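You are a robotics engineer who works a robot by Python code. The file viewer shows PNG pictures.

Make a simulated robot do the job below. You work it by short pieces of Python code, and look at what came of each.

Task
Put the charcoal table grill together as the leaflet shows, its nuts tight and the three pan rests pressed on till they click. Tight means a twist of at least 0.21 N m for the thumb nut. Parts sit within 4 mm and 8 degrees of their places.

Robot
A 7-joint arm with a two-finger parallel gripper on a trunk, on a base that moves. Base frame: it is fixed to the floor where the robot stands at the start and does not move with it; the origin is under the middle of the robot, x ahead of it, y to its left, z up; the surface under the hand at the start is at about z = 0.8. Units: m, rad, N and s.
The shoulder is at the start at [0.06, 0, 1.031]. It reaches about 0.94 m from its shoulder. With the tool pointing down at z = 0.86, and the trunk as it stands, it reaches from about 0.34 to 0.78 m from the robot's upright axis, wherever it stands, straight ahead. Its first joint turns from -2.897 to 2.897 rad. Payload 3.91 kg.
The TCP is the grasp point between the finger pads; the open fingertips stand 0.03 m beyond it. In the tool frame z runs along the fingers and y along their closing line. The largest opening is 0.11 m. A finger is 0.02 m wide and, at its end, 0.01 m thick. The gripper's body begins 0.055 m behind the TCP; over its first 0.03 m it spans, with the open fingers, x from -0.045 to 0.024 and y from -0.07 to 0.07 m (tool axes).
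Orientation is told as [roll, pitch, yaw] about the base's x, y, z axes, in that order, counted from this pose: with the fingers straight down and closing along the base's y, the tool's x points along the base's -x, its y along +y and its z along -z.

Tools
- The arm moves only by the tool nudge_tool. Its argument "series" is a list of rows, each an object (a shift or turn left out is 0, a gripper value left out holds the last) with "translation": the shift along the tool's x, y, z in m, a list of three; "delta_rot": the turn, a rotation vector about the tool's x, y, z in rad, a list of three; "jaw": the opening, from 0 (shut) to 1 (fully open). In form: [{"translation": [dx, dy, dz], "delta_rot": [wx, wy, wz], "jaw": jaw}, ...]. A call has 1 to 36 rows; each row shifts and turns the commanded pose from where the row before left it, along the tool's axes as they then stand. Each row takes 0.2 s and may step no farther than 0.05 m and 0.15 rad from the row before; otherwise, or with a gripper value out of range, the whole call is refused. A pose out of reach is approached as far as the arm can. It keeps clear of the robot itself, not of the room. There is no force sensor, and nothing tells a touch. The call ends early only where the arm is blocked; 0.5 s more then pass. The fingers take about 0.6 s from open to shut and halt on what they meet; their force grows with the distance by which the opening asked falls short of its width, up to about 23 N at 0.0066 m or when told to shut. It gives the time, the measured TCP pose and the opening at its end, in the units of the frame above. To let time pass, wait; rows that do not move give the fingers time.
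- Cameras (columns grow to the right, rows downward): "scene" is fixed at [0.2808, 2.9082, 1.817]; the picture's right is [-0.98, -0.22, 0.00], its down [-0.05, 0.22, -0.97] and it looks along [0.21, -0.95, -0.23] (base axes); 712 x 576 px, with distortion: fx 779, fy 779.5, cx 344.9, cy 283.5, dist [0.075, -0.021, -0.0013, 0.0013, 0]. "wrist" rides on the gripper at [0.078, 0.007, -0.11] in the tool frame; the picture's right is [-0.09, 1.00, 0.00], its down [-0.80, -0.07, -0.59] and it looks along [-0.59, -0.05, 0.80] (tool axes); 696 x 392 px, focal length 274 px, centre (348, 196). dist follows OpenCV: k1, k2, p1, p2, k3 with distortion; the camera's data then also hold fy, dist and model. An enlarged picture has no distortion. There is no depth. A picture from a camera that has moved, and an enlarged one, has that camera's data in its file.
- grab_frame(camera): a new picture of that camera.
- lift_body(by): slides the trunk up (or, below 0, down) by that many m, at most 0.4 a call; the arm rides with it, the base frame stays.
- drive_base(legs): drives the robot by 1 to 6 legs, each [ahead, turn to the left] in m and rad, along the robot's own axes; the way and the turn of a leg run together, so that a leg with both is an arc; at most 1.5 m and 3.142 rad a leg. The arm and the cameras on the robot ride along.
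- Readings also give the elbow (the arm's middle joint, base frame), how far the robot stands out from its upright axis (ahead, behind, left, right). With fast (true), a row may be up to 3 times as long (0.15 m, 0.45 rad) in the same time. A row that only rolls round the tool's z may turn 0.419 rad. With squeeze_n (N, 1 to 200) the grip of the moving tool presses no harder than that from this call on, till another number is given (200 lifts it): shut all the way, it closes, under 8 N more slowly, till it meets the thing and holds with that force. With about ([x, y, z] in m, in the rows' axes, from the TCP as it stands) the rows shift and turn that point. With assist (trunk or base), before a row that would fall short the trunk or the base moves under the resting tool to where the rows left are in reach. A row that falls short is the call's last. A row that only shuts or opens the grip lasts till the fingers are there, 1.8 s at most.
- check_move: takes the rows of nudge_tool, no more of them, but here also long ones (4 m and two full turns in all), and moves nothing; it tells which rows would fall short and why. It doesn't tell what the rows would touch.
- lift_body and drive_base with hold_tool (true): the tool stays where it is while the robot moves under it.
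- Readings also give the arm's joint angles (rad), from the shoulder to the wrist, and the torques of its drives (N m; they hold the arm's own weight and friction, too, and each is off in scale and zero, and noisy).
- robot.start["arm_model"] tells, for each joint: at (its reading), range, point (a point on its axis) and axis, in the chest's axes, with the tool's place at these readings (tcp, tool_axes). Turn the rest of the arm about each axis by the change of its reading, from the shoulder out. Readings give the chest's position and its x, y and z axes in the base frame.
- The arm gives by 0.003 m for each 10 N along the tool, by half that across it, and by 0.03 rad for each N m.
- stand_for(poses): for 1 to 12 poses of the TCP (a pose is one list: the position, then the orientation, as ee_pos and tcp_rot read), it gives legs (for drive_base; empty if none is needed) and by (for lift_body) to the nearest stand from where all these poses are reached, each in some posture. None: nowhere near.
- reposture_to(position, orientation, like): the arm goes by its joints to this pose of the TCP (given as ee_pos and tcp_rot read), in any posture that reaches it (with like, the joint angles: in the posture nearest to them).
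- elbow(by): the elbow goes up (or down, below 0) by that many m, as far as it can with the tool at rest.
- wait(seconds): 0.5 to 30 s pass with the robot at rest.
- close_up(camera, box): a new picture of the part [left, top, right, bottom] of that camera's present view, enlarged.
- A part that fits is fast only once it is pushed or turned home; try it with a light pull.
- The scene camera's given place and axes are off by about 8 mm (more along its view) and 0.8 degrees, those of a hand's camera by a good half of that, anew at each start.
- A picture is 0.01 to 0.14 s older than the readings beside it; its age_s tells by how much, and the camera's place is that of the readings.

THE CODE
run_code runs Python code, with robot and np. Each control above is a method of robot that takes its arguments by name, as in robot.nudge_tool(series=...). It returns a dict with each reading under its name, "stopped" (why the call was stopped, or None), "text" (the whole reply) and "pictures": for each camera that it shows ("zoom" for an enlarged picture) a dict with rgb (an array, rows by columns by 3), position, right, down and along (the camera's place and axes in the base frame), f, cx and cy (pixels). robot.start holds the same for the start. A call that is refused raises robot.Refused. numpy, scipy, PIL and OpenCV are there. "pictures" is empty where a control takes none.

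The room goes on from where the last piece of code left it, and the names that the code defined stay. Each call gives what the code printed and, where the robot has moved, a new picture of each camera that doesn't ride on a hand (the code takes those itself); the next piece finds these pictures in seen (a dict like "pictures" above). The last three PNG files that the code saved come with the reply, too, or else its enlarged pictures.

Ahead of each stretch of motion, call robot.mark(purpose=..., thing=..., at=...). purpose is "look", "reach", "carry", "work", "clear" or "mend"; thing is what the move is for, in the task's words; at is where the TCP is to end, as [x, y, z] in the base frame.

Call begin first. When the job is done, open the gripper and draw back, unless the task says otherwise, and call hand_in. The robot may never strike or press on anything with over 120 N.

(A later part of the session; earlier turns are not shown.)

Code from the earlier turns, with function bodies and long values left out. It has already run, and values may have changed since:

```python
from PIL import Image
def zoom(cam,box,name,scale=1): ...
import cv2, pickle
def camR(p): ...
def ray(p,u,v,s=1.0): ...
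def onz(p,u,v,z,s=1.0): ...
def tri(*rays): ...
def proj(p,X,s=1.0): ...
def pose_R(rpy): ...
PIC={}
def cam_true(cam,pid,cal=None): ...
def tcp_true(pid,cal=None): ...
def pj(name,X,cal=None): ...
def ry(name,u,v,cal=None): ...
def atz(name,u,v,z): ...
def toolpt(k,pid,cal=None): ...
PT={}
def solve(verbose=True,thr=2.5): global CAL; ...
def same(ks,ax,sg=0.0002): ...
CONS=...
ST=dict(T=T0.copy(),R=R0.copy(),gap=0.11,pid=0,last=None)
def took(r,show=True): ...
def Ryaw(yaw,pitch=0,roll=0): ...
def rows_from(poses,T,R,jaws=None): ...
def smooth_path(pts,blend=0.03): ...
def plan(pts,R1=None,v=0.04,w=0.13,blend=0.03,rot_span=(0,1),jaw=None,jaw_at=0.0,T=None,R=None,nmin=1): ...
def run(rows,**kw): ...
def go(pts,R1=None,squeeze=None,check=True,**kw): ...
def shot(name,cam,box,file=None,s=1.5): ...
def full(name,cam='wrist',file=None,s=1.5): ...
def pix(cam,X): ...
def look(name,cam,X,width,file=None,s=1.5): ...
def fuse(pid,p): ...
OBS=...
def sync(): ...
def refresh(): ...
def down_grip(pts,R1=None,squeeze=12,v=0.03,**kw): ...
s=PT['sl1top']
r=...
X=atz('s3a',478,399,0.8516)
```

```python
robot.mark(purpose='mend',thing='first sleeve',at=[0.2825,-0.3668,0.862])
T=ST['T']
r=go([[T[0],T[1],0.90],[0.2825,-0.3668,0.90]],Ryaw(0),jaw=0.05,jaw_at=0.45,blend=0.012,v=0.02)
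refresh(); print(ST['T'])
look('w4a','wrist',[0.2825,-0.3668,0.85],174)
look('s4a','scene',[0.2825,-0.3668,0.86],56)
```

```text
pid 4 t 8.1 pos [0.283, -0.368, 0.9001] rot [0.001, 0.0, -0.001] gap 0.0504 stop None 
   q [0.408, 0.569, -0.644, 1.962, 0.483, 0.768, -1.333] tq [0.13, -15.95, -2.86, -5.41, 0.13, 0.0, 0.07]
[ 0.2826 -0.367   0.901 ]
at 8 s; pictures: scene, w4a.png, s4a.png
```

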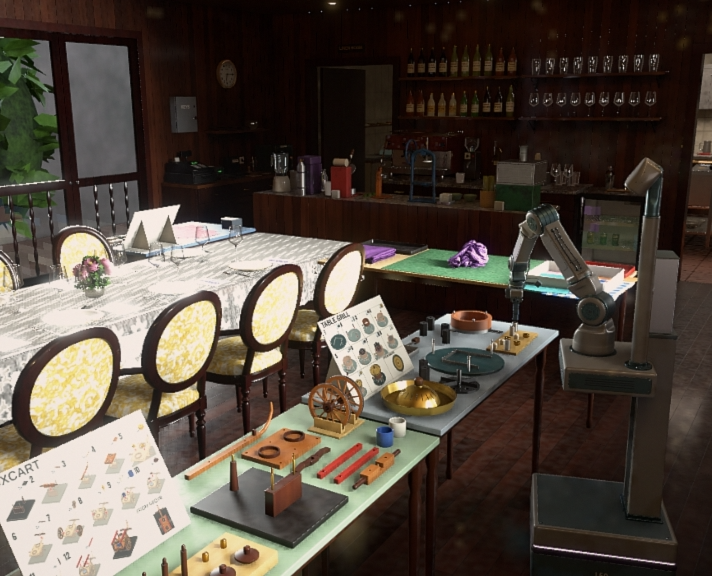

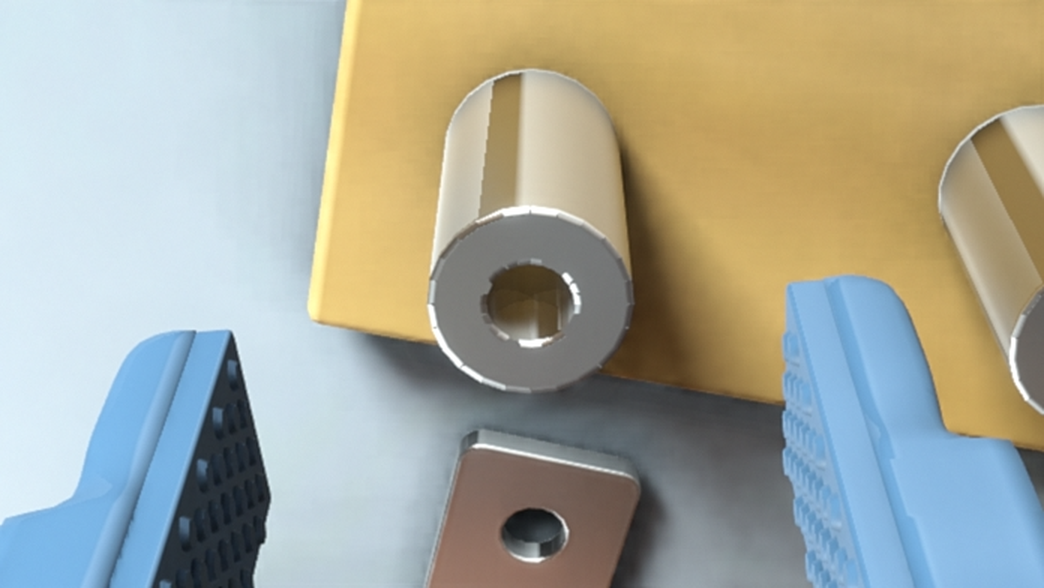

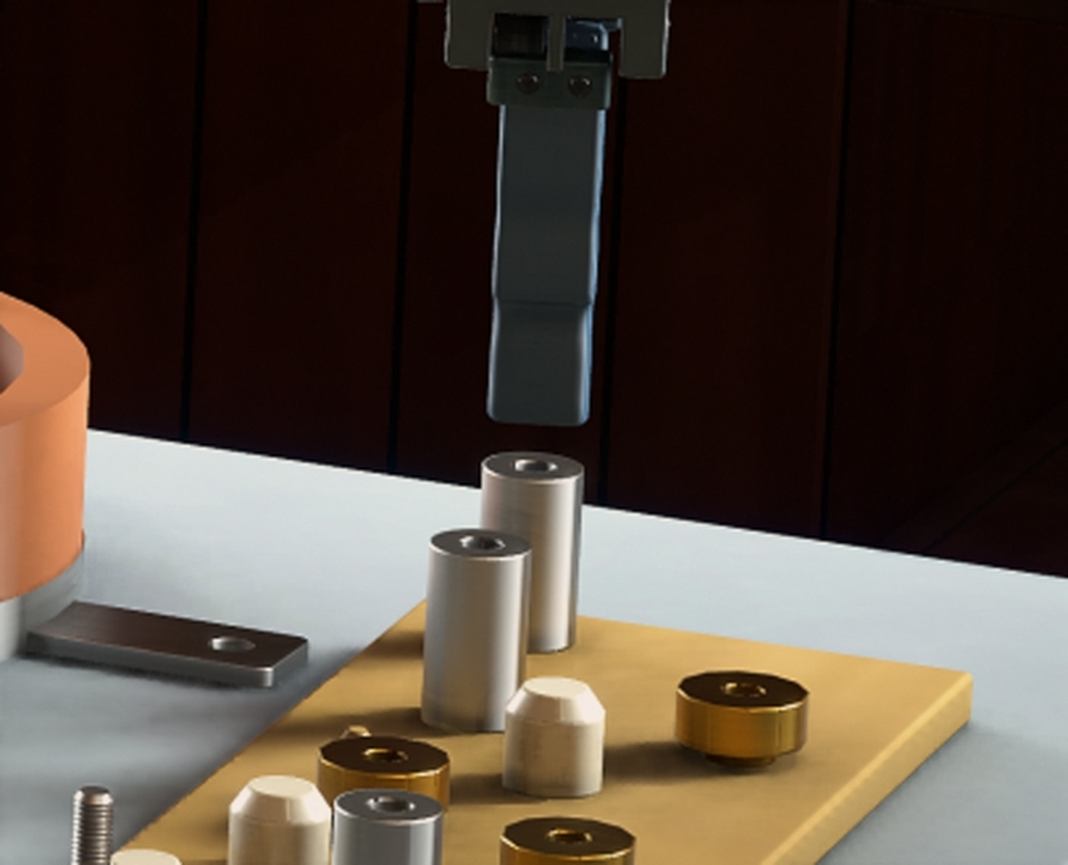

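```python
OBS+=[('w4a','sl1b',531,301,2),('s4a','sl1b',533,466,2),('w4a','lug0',534,534,2),('s4a','lug0',231,645,2),('w4a','trayD',310,319,4),
      ('w4a','fLn',232,331,3),('w4a','fRn',788,284,3),('s4a','fRon',589,425,3),('s4a','fRof',486,423,3),('s4a','sl2top',480,542,2),('s4a','nut1',743,689,2),
      ('w3','sl2top',632,342,1),('w3','nut1',671,172,1),('w3','nut2',793,320,1),('w3','nut3',950,236,1),('w3','trayA',443,27,1.2),('s3a','fRon',619,526,3),('s3a','fRof',523,522,3)]
CONS[0]=same(['sl1top','sl2top','sl3top','sl1b'],2)
sd=solve(); sync(); s=PT['sl1b']; print(s,ST['T'])
r=go([[s[0],s[1],0.860]],Ryaw(0),v=0.02,nmin=4); refresh(); print(ST['T'])
look('w5a','wrist',s,174)
```

```text
scene [ 0.0016 -0.0084 -0.0057 -0.0107 -0.0041  0.0018] sd [0.005  0.0068 0.0043 0.0014 0.0015 0.0021]
wrist [0.0031 0.0027 0.0041 0.0016 0.0043 0.0074] sd [0.0003 0.0004 0.0003 0.0019 0.002  0.0015]
rms 0.49871538584113445
[ 0.2827 -0.3658  0.8516] [ 0.2826 -0.367   0.9009]
pid 5 t 9.4 pos [0.283, -0.3666, 0.8583] rot [0.001, -0.002, -0.001] gap 0.0504 stop None 
   q [0.461, 0.639, -0.574, 1.983, 0.546, 0.675, -1.382] tq [0.66, -16.43, -2.91, -5.37, 0.12, -0.06, 0.0]
[ 0.2823 -0.3666  0.8589]
at 9 s; pictures: scene, w5a.png
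```

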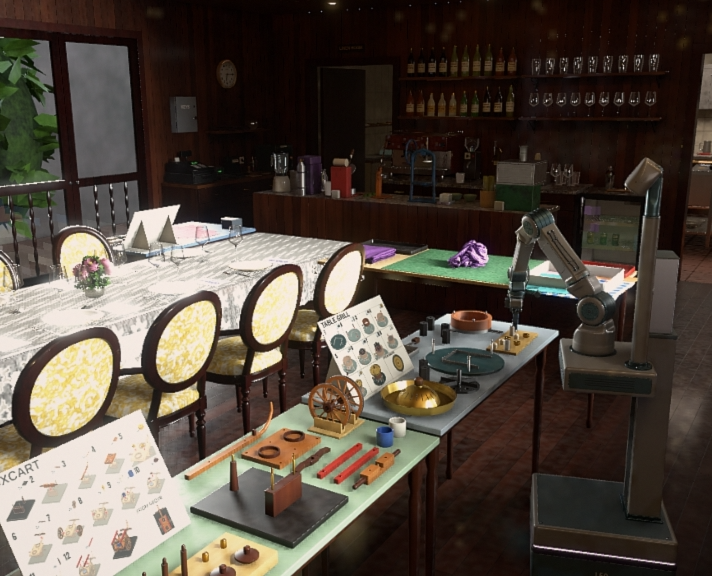

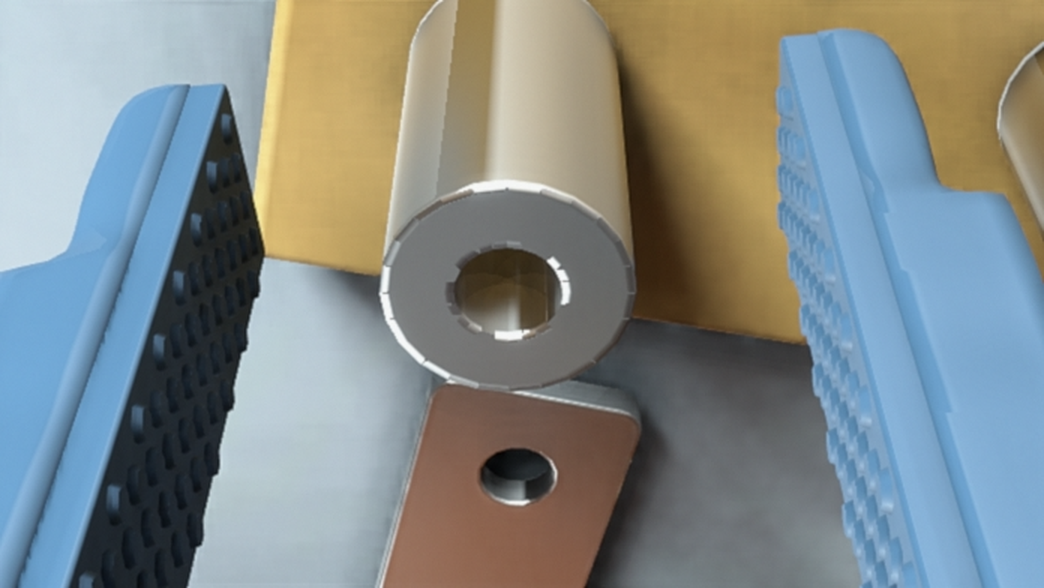

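```python
OBS+=[('w5a','sl1b',508,290,2),('w5a','lug0',518,476,2),('w5a','fLn',224,84,3),('w5a','fRn',781,37,3)]
r=run([{'jaw':0.0}],squeeze_n=12); refresh(); print(ST['T'])
look('w6a','wrist',ST['T']+[0,0,-0.025],174)
if 0.018<r['finger_gap']<0.024:
    f=PT['studF']; T=ST['T']
    robot.mark(purpose='carry',thing='first sleeve to the far stud',at=[f[0],f[1],0.860])
    r=go([[T[0],T[1],0.955],[f[0],f[1],0.955],[f[0],f[1],0.928]],Ryaw(0),blend=0.035,v=0.045)
    refresh(); print(ST['T'])
    look('w7a','wrist',f+[0,0,0.012],150)
    look('s7a','scene',f+[0,0,0.01],50)
```

```text
pid 6 t 11.1 pos [0.2828, -0.3666, 0.8585] rot [-0.005, -0.001, 0.008] gap 0.0215 stop None 
   q [0.461, 0.635, -0.572, 1.986, 0.545, 0.667, -1.388] tq [0.15, -16.19, -3.27, -5.28, -0.01, 0.03, 0.06]
[ 0.2821 -0.3666  0.859 ]
pid 7 t 14.5 pos [0.5895, 0.0029, 0.9257] rot [0.001, 0.005, 0.001] gap 0.0214 stop None 
   q [-0.36, 0.787, -0.571, 1.445, 0.459, 1.047, -0.309] tq [0.54, -21.47, -3.35, -7.11, 0.08, 0.01, 0.03]
[0.5902 0.0036 0.9261]
at 15 s; pictures: scene, w6a.png, w7a.png, s7a.png
```

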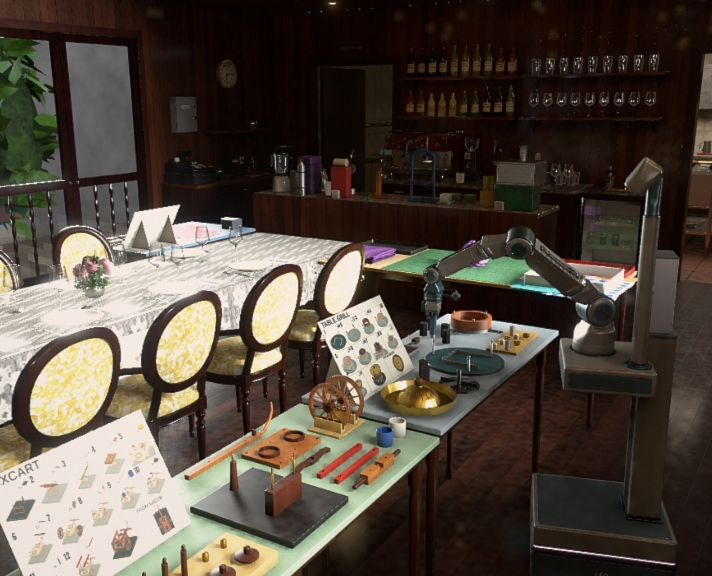

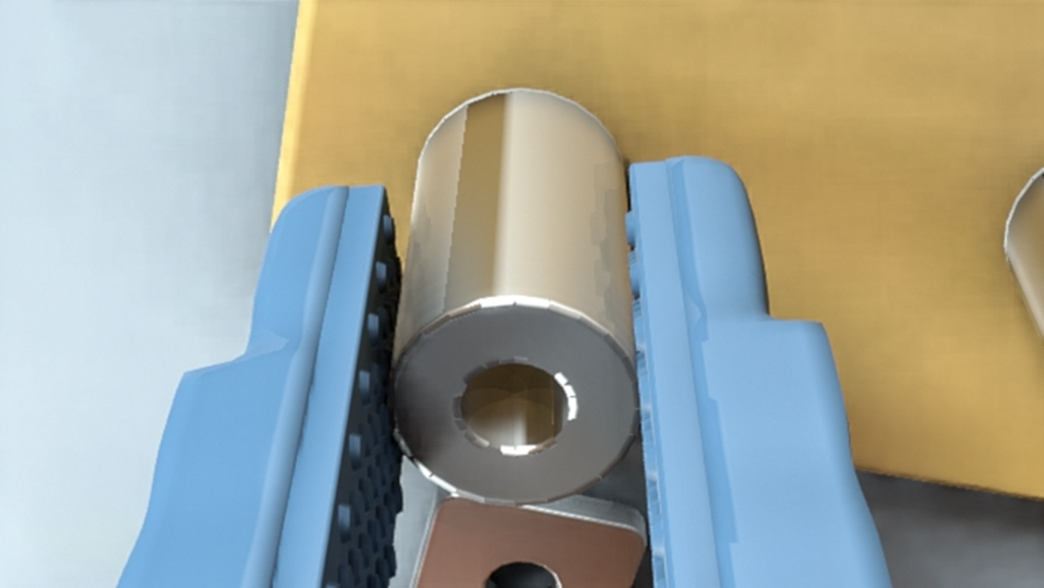

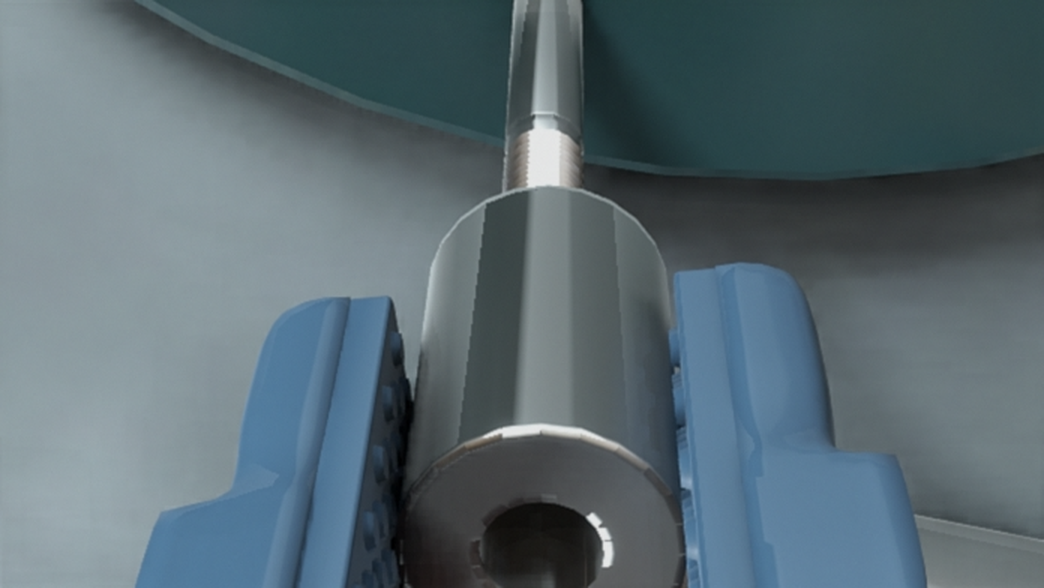

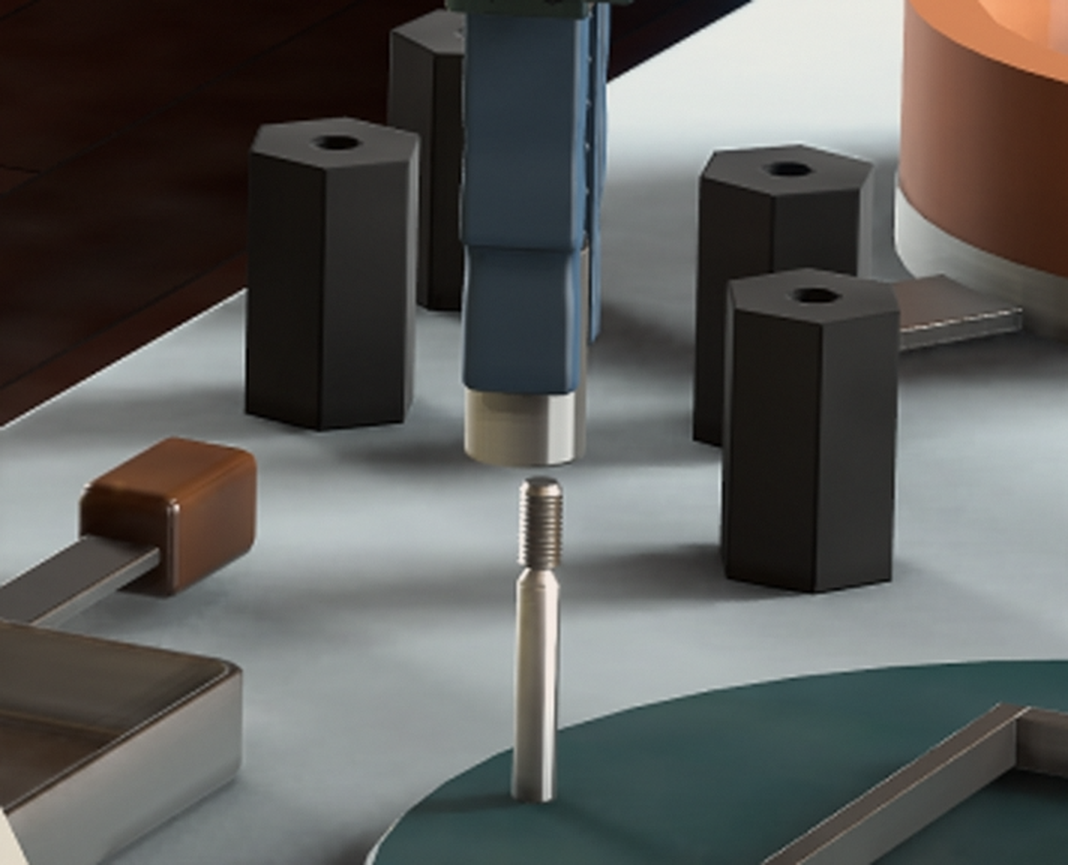

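```python
def axis2(a,b):
    (o1,d1),(o2,d2)=ry(*a),ry(*b)
    t=np.linalg.solve(np.array([d1[:2],-d2[:2]]).T,(o2-o1)[:2])
    return (o1+t[0]*d1),(o2+t[1]*d2)
print('stud',axis2(('w7a',546,60),('s7a',537,650)),axis2(('w7a',542.5,170),('s7a',541.5,520)))
print('sleeve',axis2(('w7a',548,290),('s7a',524.5,445)),axis2(('w7a',543,553),('s7a',524.5,445)))
print(PT['studF'],ST['T'])
from PIL import ImageDraw
def circ(c,r,n=48,ax=None):
    a=np.linspace(0,2*np.pi,n+1); P=np.stack([r*np.cos(a),r*np.sin(a),0*a],1)
    if ax is not None: P=P@ax.T
    return np.asarray(c)+P
def overlay(name,curves,file=None,crop=None):
    p,cam,pid,s=PIC[name]; im=Image.fromarray(p['rgb']); im=im.resize((int(im.width*s),int(im.height*s)),Image.LANCZOS)
    a=np.array(im); cols=[(255,0,0),(0,255,0),(255,255,0),(0,255,255),(255,0,255)]
    for i,c in enumerate(curves):
        uv=pj(name,np.asarray(c)); cv2.polylines(a,[np.round(uv*16).astype(np.int32)],False,cols[i%5],1,cv2.LINE_AA,4)
    Image.fromarray(a).save(file or name+'_o.png')
```

```text
stud (array([0.5871, 0.0035, 0.8309]), array([0.5871, 0.0035, 0.8409])) (array([0.5869, 0.0034, 0.86  ]), array([0.5869, 0.0034, 0.8661]))
sleeve (array([0.5903, 0.0037, 0.8784]), array([0.5903, 0.0037, 0.8804])) (array([0.5903, 0.0037, 0.9192]), array([0.5903, 0.0037, 0.8804]))
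[0.5872 0.0021 0.8727] [0.5902 0.0036 0.9261]
at 15 s; pictures: none, as the robot has not moved
```

```python
def rel(d,n=1,R1=None,**kw):
    return go([ST['T']+np.array(d,float)],R1,nmin=n,**kw)
r=rel([-0.0033,-0.0003,-0.003],2); refresh(); print(ST['T'])
look('w8a','wrist',f+[0,0,0.0],130)
look('s8a','scene',f+[0,0,0.0],44)
```

```text
pid 8 t 15.3 pos [0.5845, 0.0013, 0.9235] rot [0.001, 0.003, 0.001] gap 0.0214 stop None 
   q [-0.363, 0.778, -0.571, 1.466, 0.459, 1.033, -0.314] tq [0.24, -21.49, -3.92, -6.85, -0.04, 0.1, 0.05]
[0.5842 0.0022 0.9235]
at 15 s; pictures: scene, w8a.png, s8a.png
```

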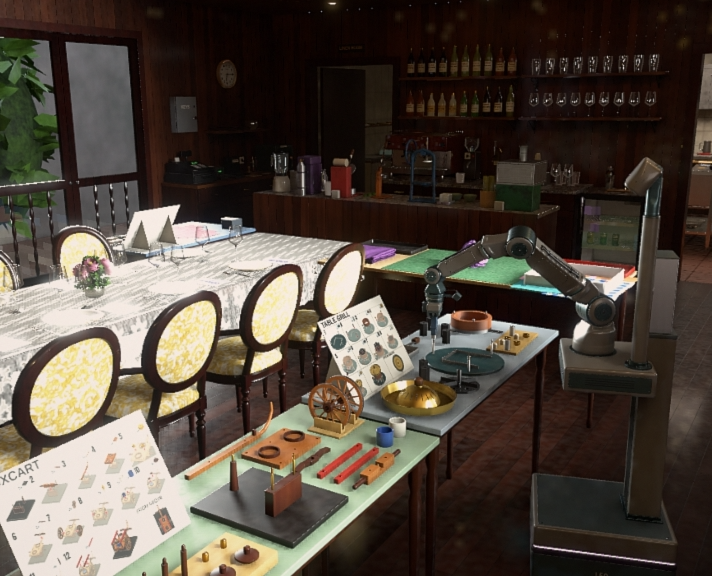

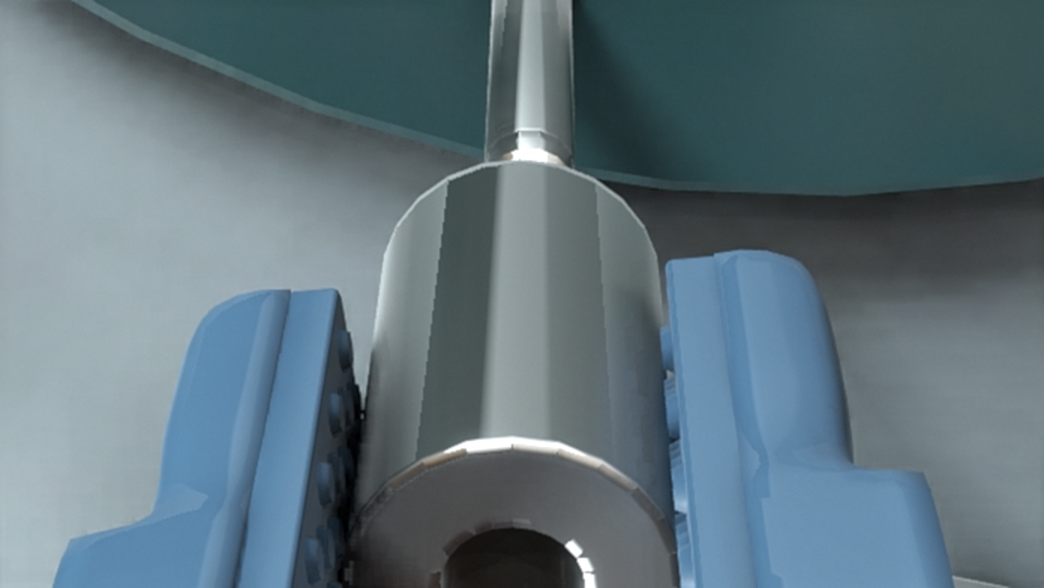

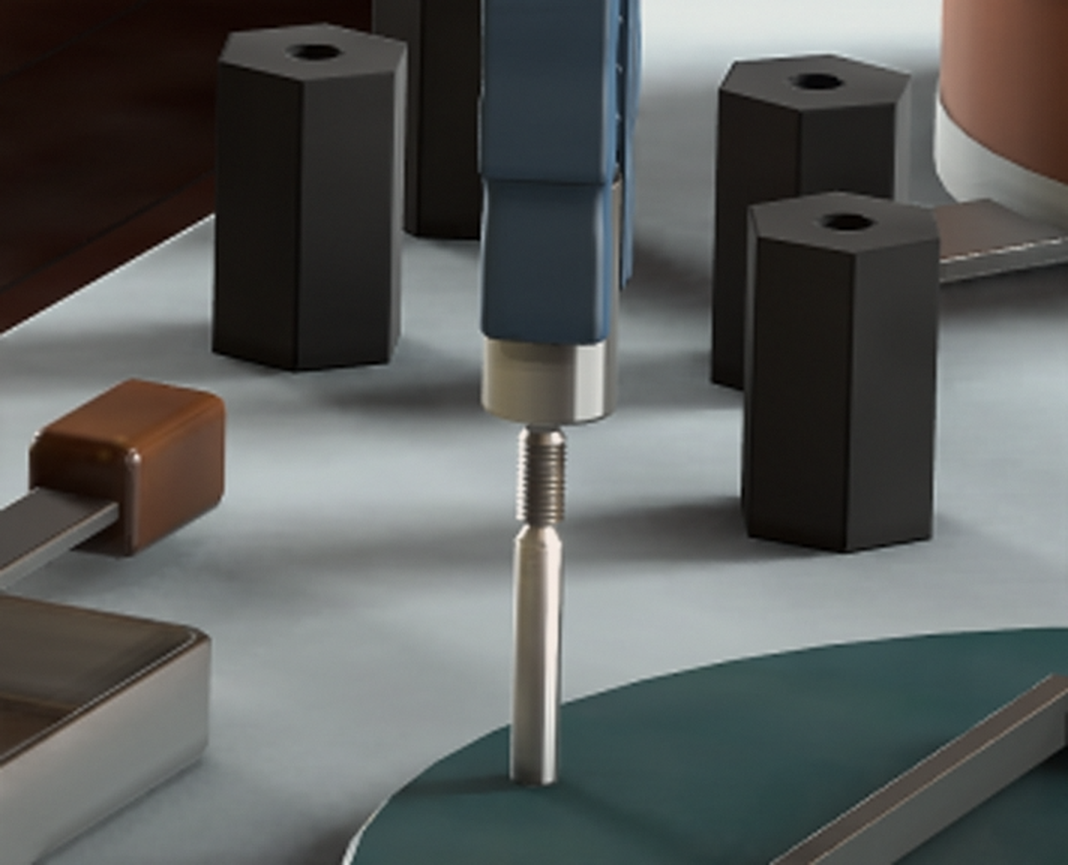

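```python
a=axis2(('w8a',531,60),('s8a',537,650))[0]; b=axis2(('w8a',520,290),('s8a',550,400))[0]
print(a,b,a-b)
d=(a-b)*0.9; d[2]=0
T=ST['T']
r=go([T+d+[0,0,-0.001],T+d+[0,0,-0.018]],v=0.008,blend=0.0005); refresh(); print(ST['T'])
look('w9a','wrist',f+[0,0,-0.01],130)
look('s9a','scene',f+[0,0,-0.01],44)
```

```text
[0.5871 0.0026 0.8251] [0.586 0.002 0.874] [ 0.001   0.0005 -0.0489]
pid 9 t 16.4 pos [0.5852, 0.0022, 0.9059] rot [-0.001, 0.003, 0.001] gap 0.0214 stop None 
   q [-0.354, 0.803, -0.557, 1.475, 0.469, 1.0, -0.319] tq [1.1, -20.73, -3.44, -7.16, 0.14, 0.1, 0.08]
[0.5863 0.0024 0.9064]
at 16 s; pictures: scene, w9a.png, s9a.png
```

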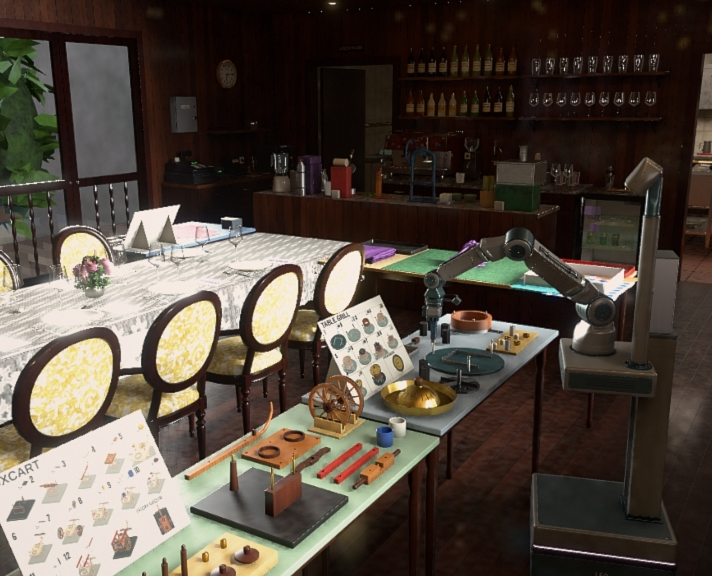

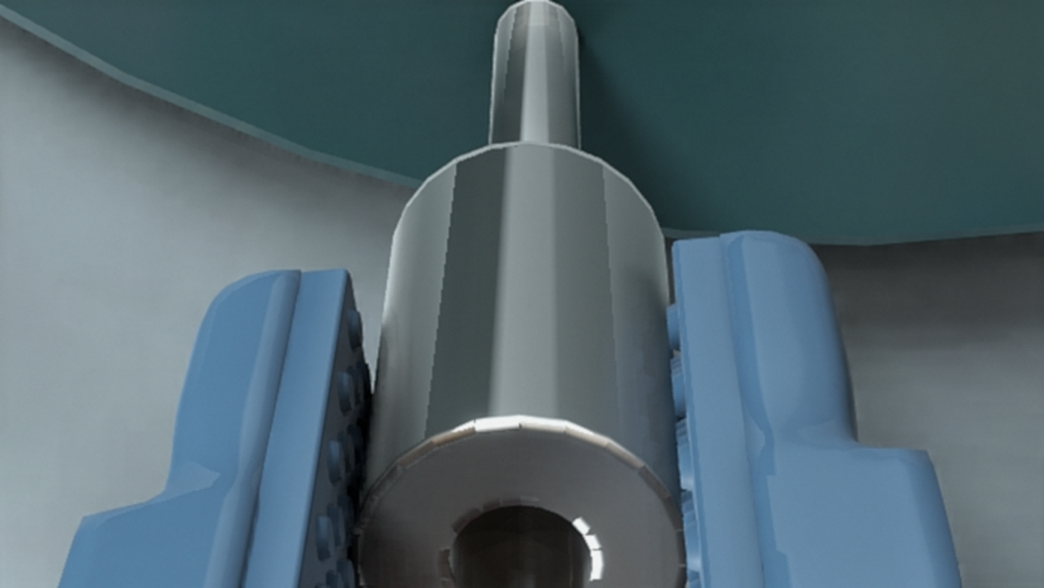

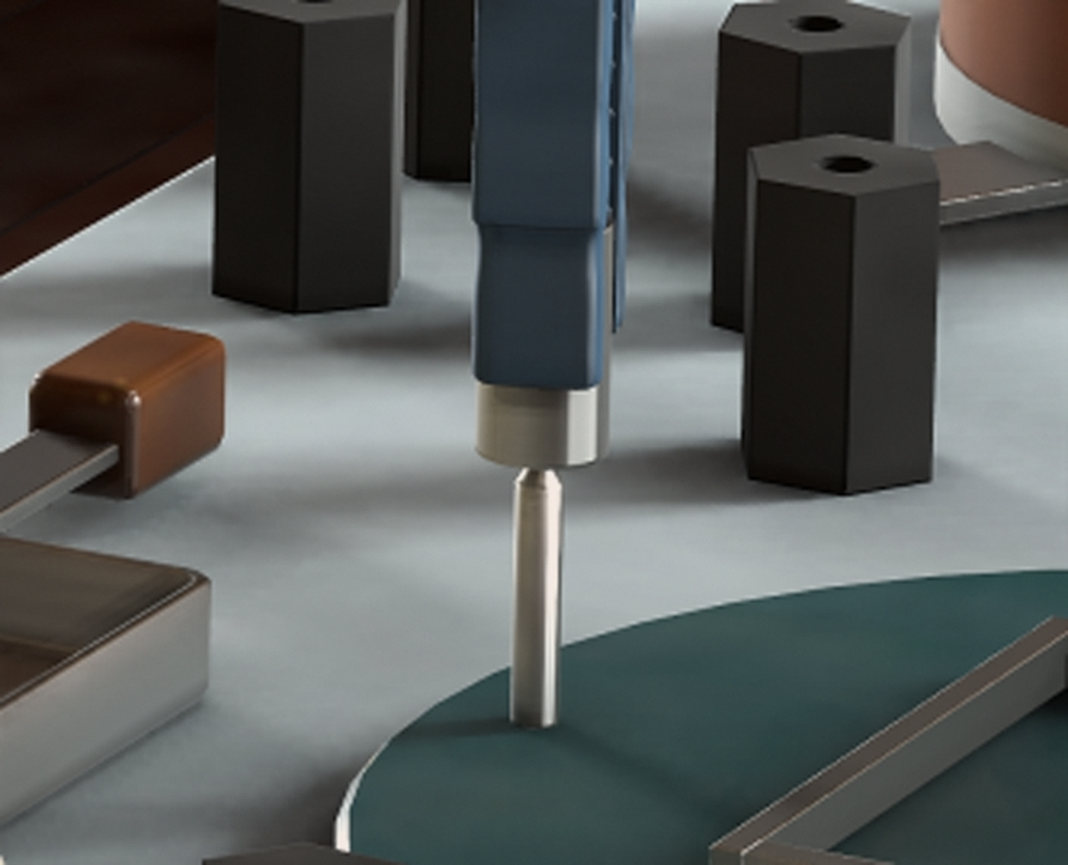

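```python
T=ST['T']
r=go([T+[0.0003,0.0002,-0.0465]],v=0.015,nmin=4); refresh(); print(ST['T'])
look('s10a','scene',f+[0,0,-0.03],44)
def release_go(pts,R1=None,jaw=0.046,jaw2=None,**kw):
    rows=[{'jaw':jaw/0.11}]+plan(pts,R1,jaw=jaw2,jaw_at=0.4,**kw)
    c=robot.check_move(series=rows)
    if 'every row is in reach' not in c['text']: raise RuntimeError(c['text'])
    r=run(rows); refresh(); print(ST['T']); return r
def release(jaw):
    return run([{'jaw':jaw/0.11}])
robot.mark(purpose='clear',thing='first sleeve',at=[float(a) for a in ST['T']])
release(0.046); refresh()
s=PT['sl2top']; T=ST['T']
robot.mark(purpose='reach',thing='second sleeve',at=[s[0],s[1],0.86])
r=go([[T[0],T[1],0.945],[s[0],s[1],0.945],[s[0],s[1],0.895]],Ryaw(0),blend=0.03,v=0.045); refresh(); print(ST['T'])
look('w12a','wrist',s,200)
look('s12a','scene',f+[0,0,-0.03],44)
```

```text
pid 10 t 17.8 pos [0.5878, 0.0013, 0.86] rot [0.001, 0.003, 0.001] gap 0.0214 stop None 
   q [-0.347, 0.874, -0.543, 1.492, 0.52, 0.925, -0.354] tq [0.46, -22.08, -3.73, -6.04, 0.07, -0.06, 0.04]
[0.5871 0.0019 0.8603]
pid 11 t 18.4 pos [0.588, 0.0013, 0.8598] rot [0.001, 0.003, 0.001] gap 0.0462 stop None 
   q [-0.347, 0.874, -0.541, 1.491, 0.52, 0.923, -0.353] tq [0.46, -21.52, -3.85, -6.02, 0.04, 0.09, 0.09]
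pid 12 t 21.7 pos [0.2911, -0.3027, 0.8958] rot [-0.003, 0.001, 0.001] gap 0.0462 stop None 
   q [0.267, 0.492, -0.646, 2.112, 0.469, 0.677, -1.229] tq [0.13, -14.58, -2.94, -4.85, -0.06, -0.01, 0.14]
[ 0.2916 -0.3022  0.8954]
at 22 s; pictures: scene, s10a.png, w12a.png, s12a.png
```

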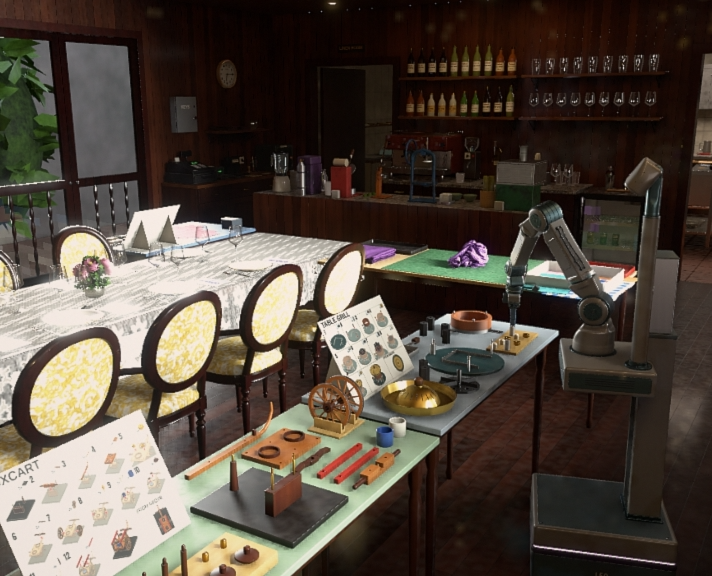

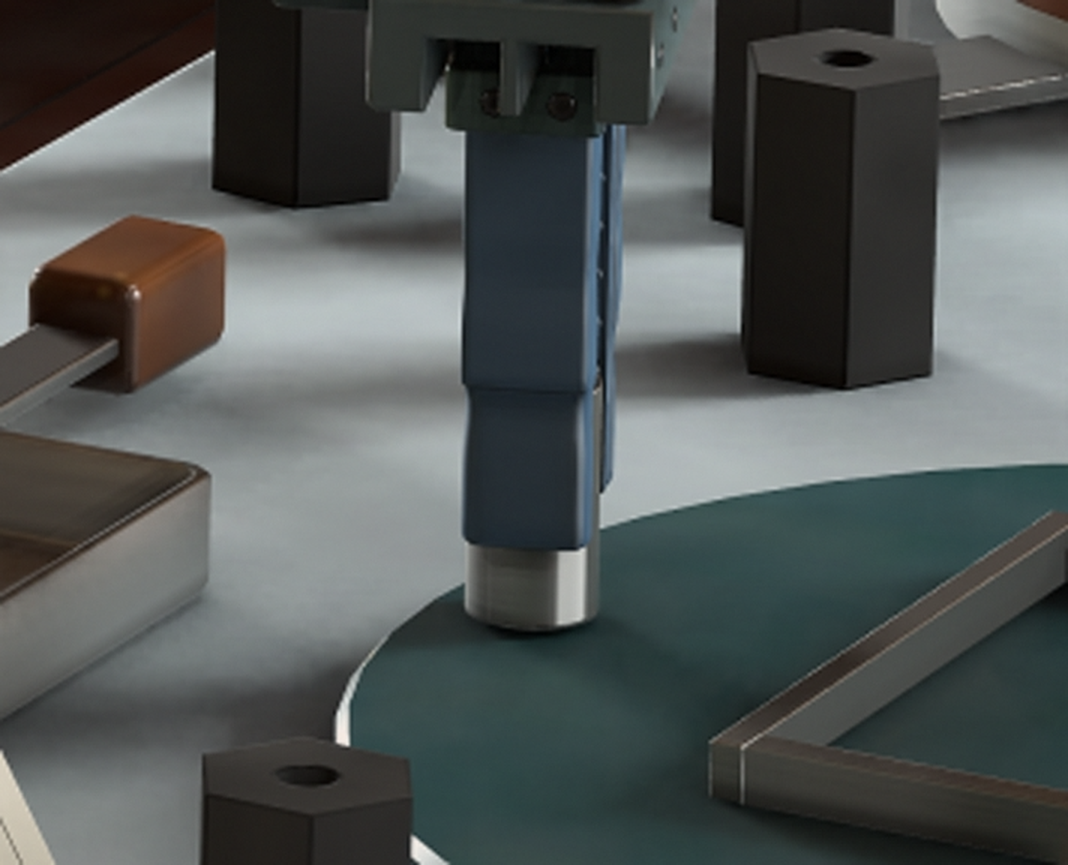

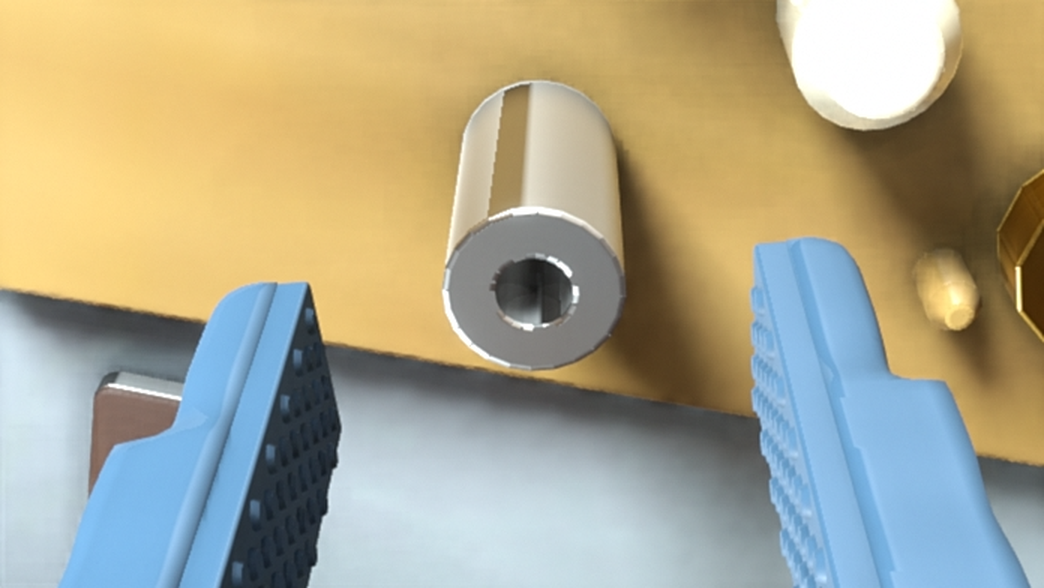

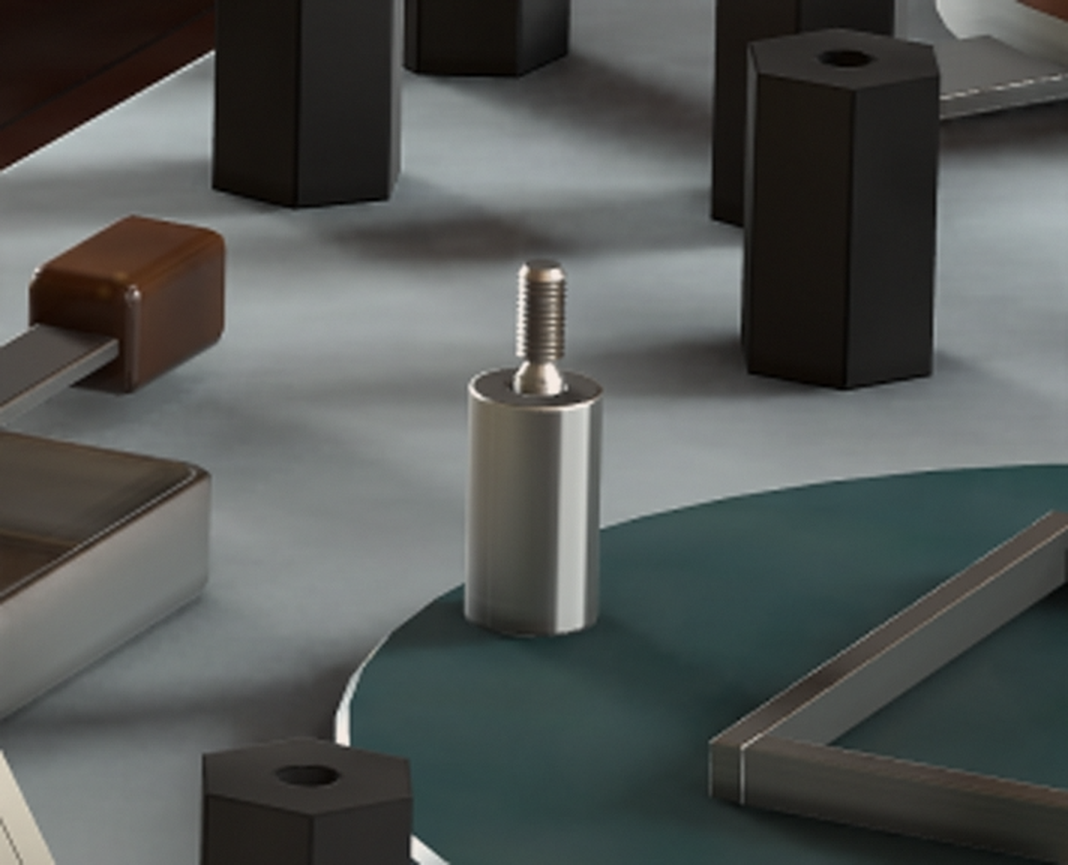

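```python
OBS+=[('w12a','sl2top',535,291,2),('w12a','fLn',307,282,3),('w12a','fRn',755,245,3),('s12a','studF',542,264,2),('w9a','studFb',536,27,6),
      ('s7a','fRon',577,395,3),('s7a','fRof',463,390,3),('s10a','fRon',589,551,3),('s10a','fRof',463,545,3),('s8a','fRon',606,345,3),('s8a','fRof',481,338,3),
      ('s9a','studFb',533,721,3)]
sd=solve(); sync(); s=PT['sl2top']; print(s,ST['T'],PT['studF'],PT['studL'],PT['studR'])
r=down_grip([[s[0],s[1],0.860]],Ryaw(0),nmin=4,v=0.02); print(ST['T']); zg=ST['T'][2]
if 0.018<r['finger_gap']<0.024:
    f=PT['studL']; T=ST['T']
    robot.mark(purpose='carry',thing='second sleeve to the left stud',at=[f[0],f[1],0.860])
    r=go([[T[0],T[1],0.955],[f[0],f[1],0.955],[f[0],f[1],0.928]],Ryaw(0),blend=0.03,v=0.045)
    refresh(); print(ST['T'])
    look('w14a','wrist',f+[0,0,0.0],130)
    look('s14a','scene',f+[0,0,0.0],44)
else: full('w13')
```

```text
scene [ 0.001  -0.0097 -0.0068 -0.0106 -0.0043  0.0014] sd [0.0043 0.0038 0.0041 0.0013 0.0013 0.0012]
wrist [0.0031 0.0026 0.0043 0.0015 0.0049 0.0069] sd [0.0003 0.0003 0.0003 0.0016 0.0017 0.0012]
rms 0.5639734780156269
[ 0.293  -0.3039  0.8515] [ 0.2916 -0.3029  0.8955] [0.5869 0.0024 0.8729] [0.4385 0.171  0.8728] [ 0.3659 -0.0413  0.8728]
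pid 13 t 24.1 pos [0.2941, -0.3043, 0.8594] rot [-0.001, 0.001, -0.001] gap 0.0215 stop None 
   q [0.311, 0.571, -0.595, 2.121, 0.557, 0.606, -1.3] tq [0.23, -14.82, -2.89, -4.51, 0.02, 0.04, 0.08]
[ 0.2941 -0.3042  0.8597]
pid 14 t 27.8 pos [0.4355, 0.1703, 0.9279] rot [-0.001, 0.001, -0.001] gap 0.0215 stop None 
   q [-0.78, 0.494, -0.508, 1.925, 0.323, 0.805, 0.098] tq [0.39, -16.0, -2.12, -6.12, 0.09, -0.06, 0.02]
[0.4356 0.1713 0.9281]
at 28 s; pictures: scene, w14a.png, s14a.png
```

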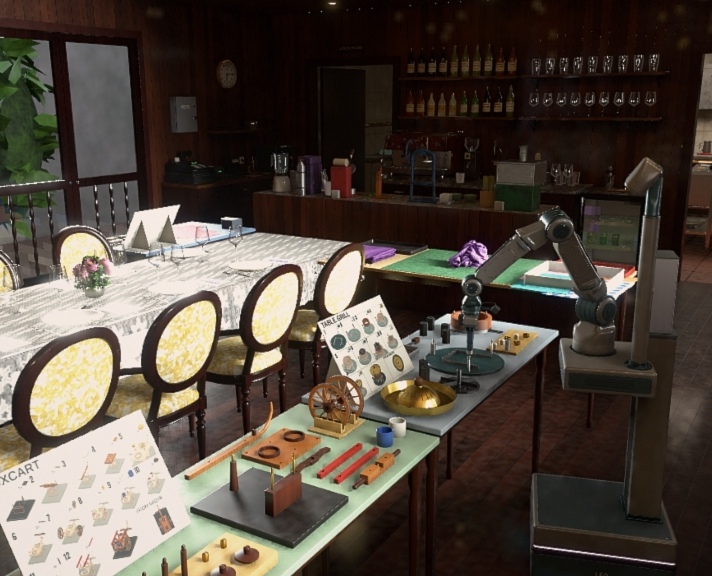

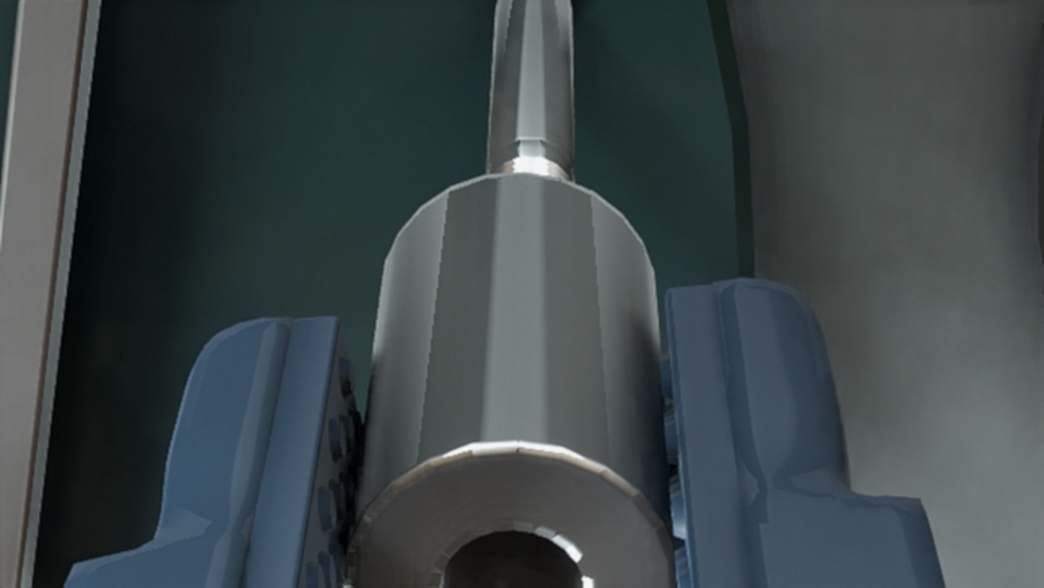

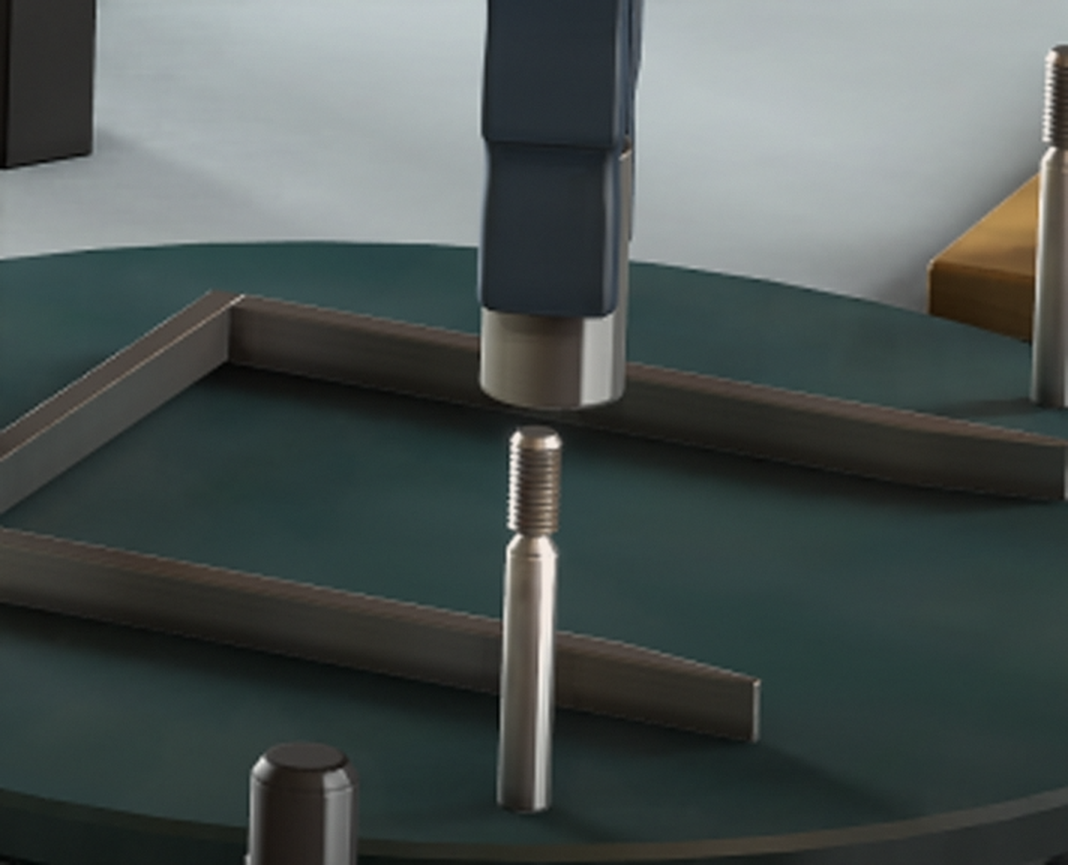

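```python
ROWS=[]
def run(rows,**kw):
    r=took(robot.nudge_tool(series=rows,**kw)); ROWS.append((ST['pid'],rows)); return r
a=axis2(('w14a',532.5,70),('s14a',528,650))[0]; b=axis2(('w14a',518,300),('s14a',552.5,380))[0]
print(a,b,a-b)
d=(a-b)*0.9; d[2]=-0.004
r=rel(d,2); refresh(); print(ST['T'])
look('w15a','wrist',f+[0,0,0.0],130)
look('s15a','scene',f+[0,0,0.0],44)
```

```text
[0.4383 0.1718 0.826 ] [0.4361 0.1711 0.8785] [ 0.0022  0.0007 -0.0525]
pid 15 t 28.5 pos [0.4378, 0.1725, 0.9249] rot [-0.003, 0.001, 0.001] gap 0.0215 stop None 
   q [-0.773, 0.504, -0.504, 1.92, 0.328, 0.801, 0.091] tq [0.76, -15.84, -2.34, -6.89, 0.12, 0.02, 0.04]
[0.4379 0.1722 0.9244]
at 28 s; pictures: scene, w15a.png, s15a.png
```

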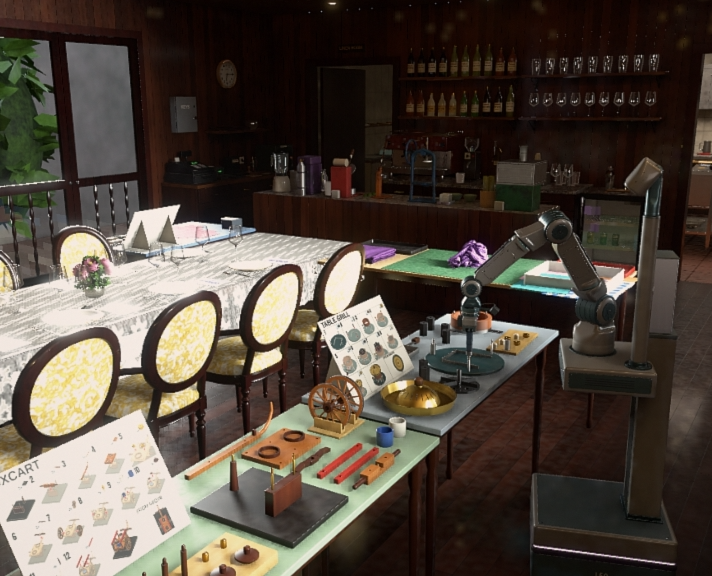

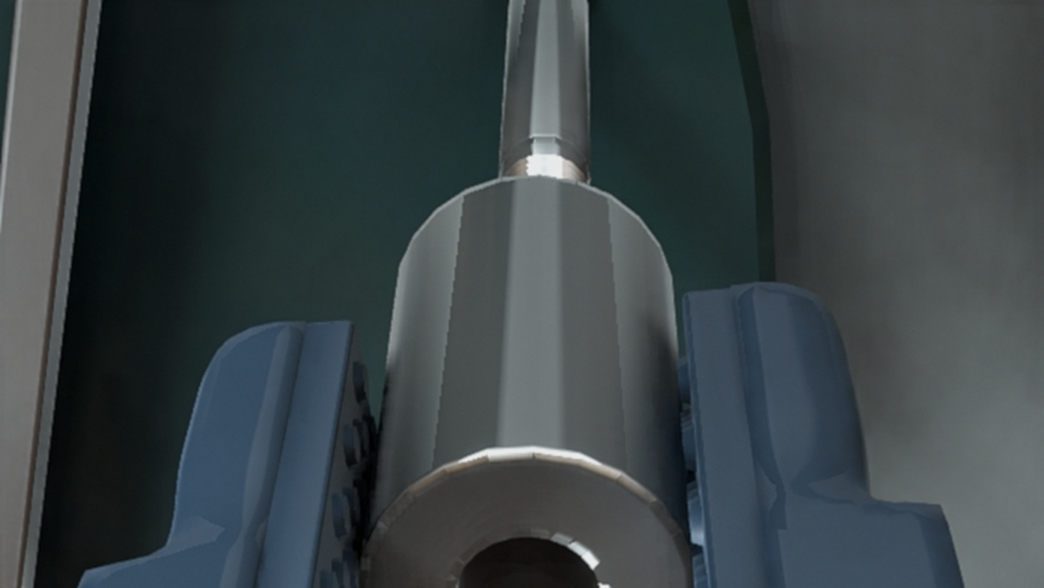

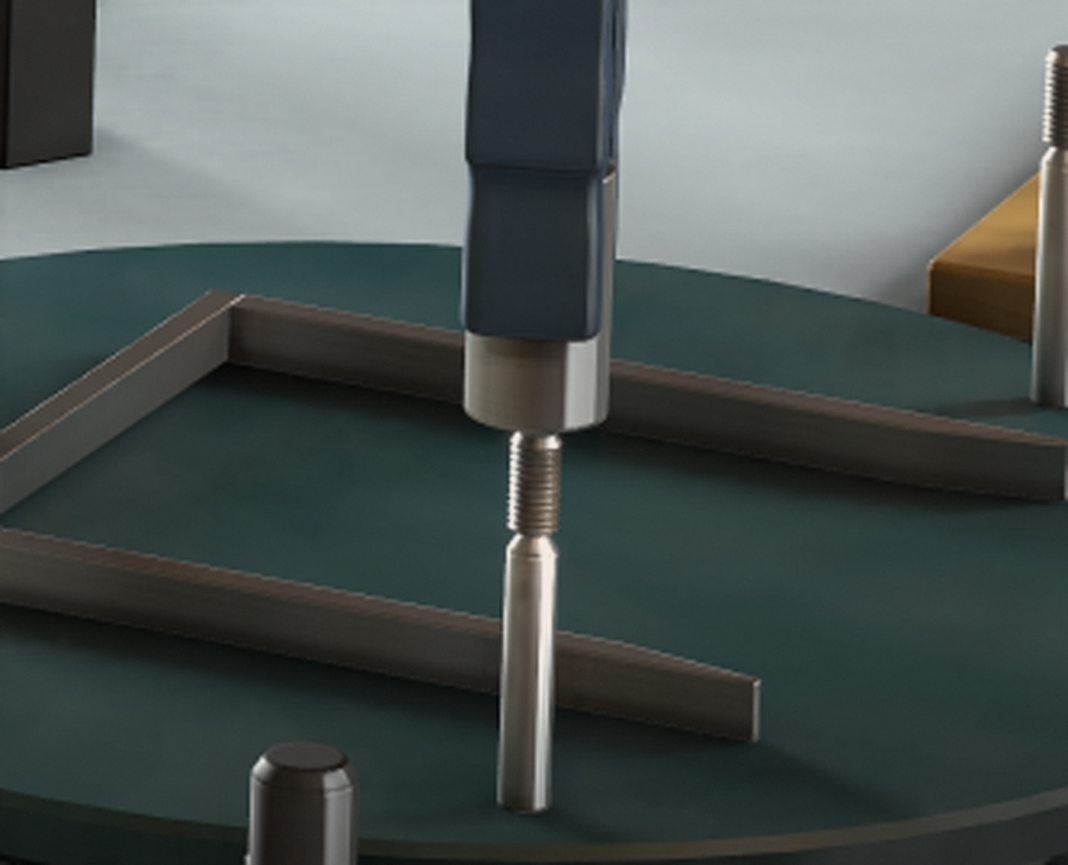

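```python
a=axis2(('w15a',546.5,70),('s15a',528,650))[0]; b=axis2(('w15a',534.5,300),('s15a',536.5,400))[0]
print(a,b,a-b); d=(a-b)*0.9; d[2]=0
OBS+=[('s15a','studL',536,429,3),('s14a','studL',536,430,2),('s15a','studLb',524,805,3)]
def slide(d,dz,slow=0.012):
    T=ST['T']; P=[T+d+[0,0,-0.002],T+d+[0,0,-0.007],T+d+[0,0,-slow]]
    n=int(np.ceil((dz-slow)/0.013))
    P+=[T+d+[0,0,-slow-(dz-slow)*k/n] for k in range(1,n+1)]
    r=run(rows_from([(p,ST['R']) for p in P],T,ST['R'])); refresh(); print(ST['T']); return r
r=slide(d,ST['T'][2]-0.8606)
look('w16a','wrist',f+[0,0,-0.03],174)
look('s16a','scene',f+[0,0,-0.03],44)
```

```text
[0.4382 0.1726 0.8275] [0.4384 0.1719 0.874 ] [-0.0002  0.0006 -0.0465]
pid 16 t 30.2 pos [0.4403, 0.1725, 0.8608] rot [-0.003, 0.001, 0.001] gap 0.0215 stop None 
   q [-0.726, 0.621, -0.445, 1.95, 0.415, 0.661, 0.021] tq [0.91, -17.55, -2.18, -5.99, 0.19, -0.04, 0.04]
[0.4396 0.1723 0.8605]
at 30 s; pictures: scene, w16a.png, s16a.png
```

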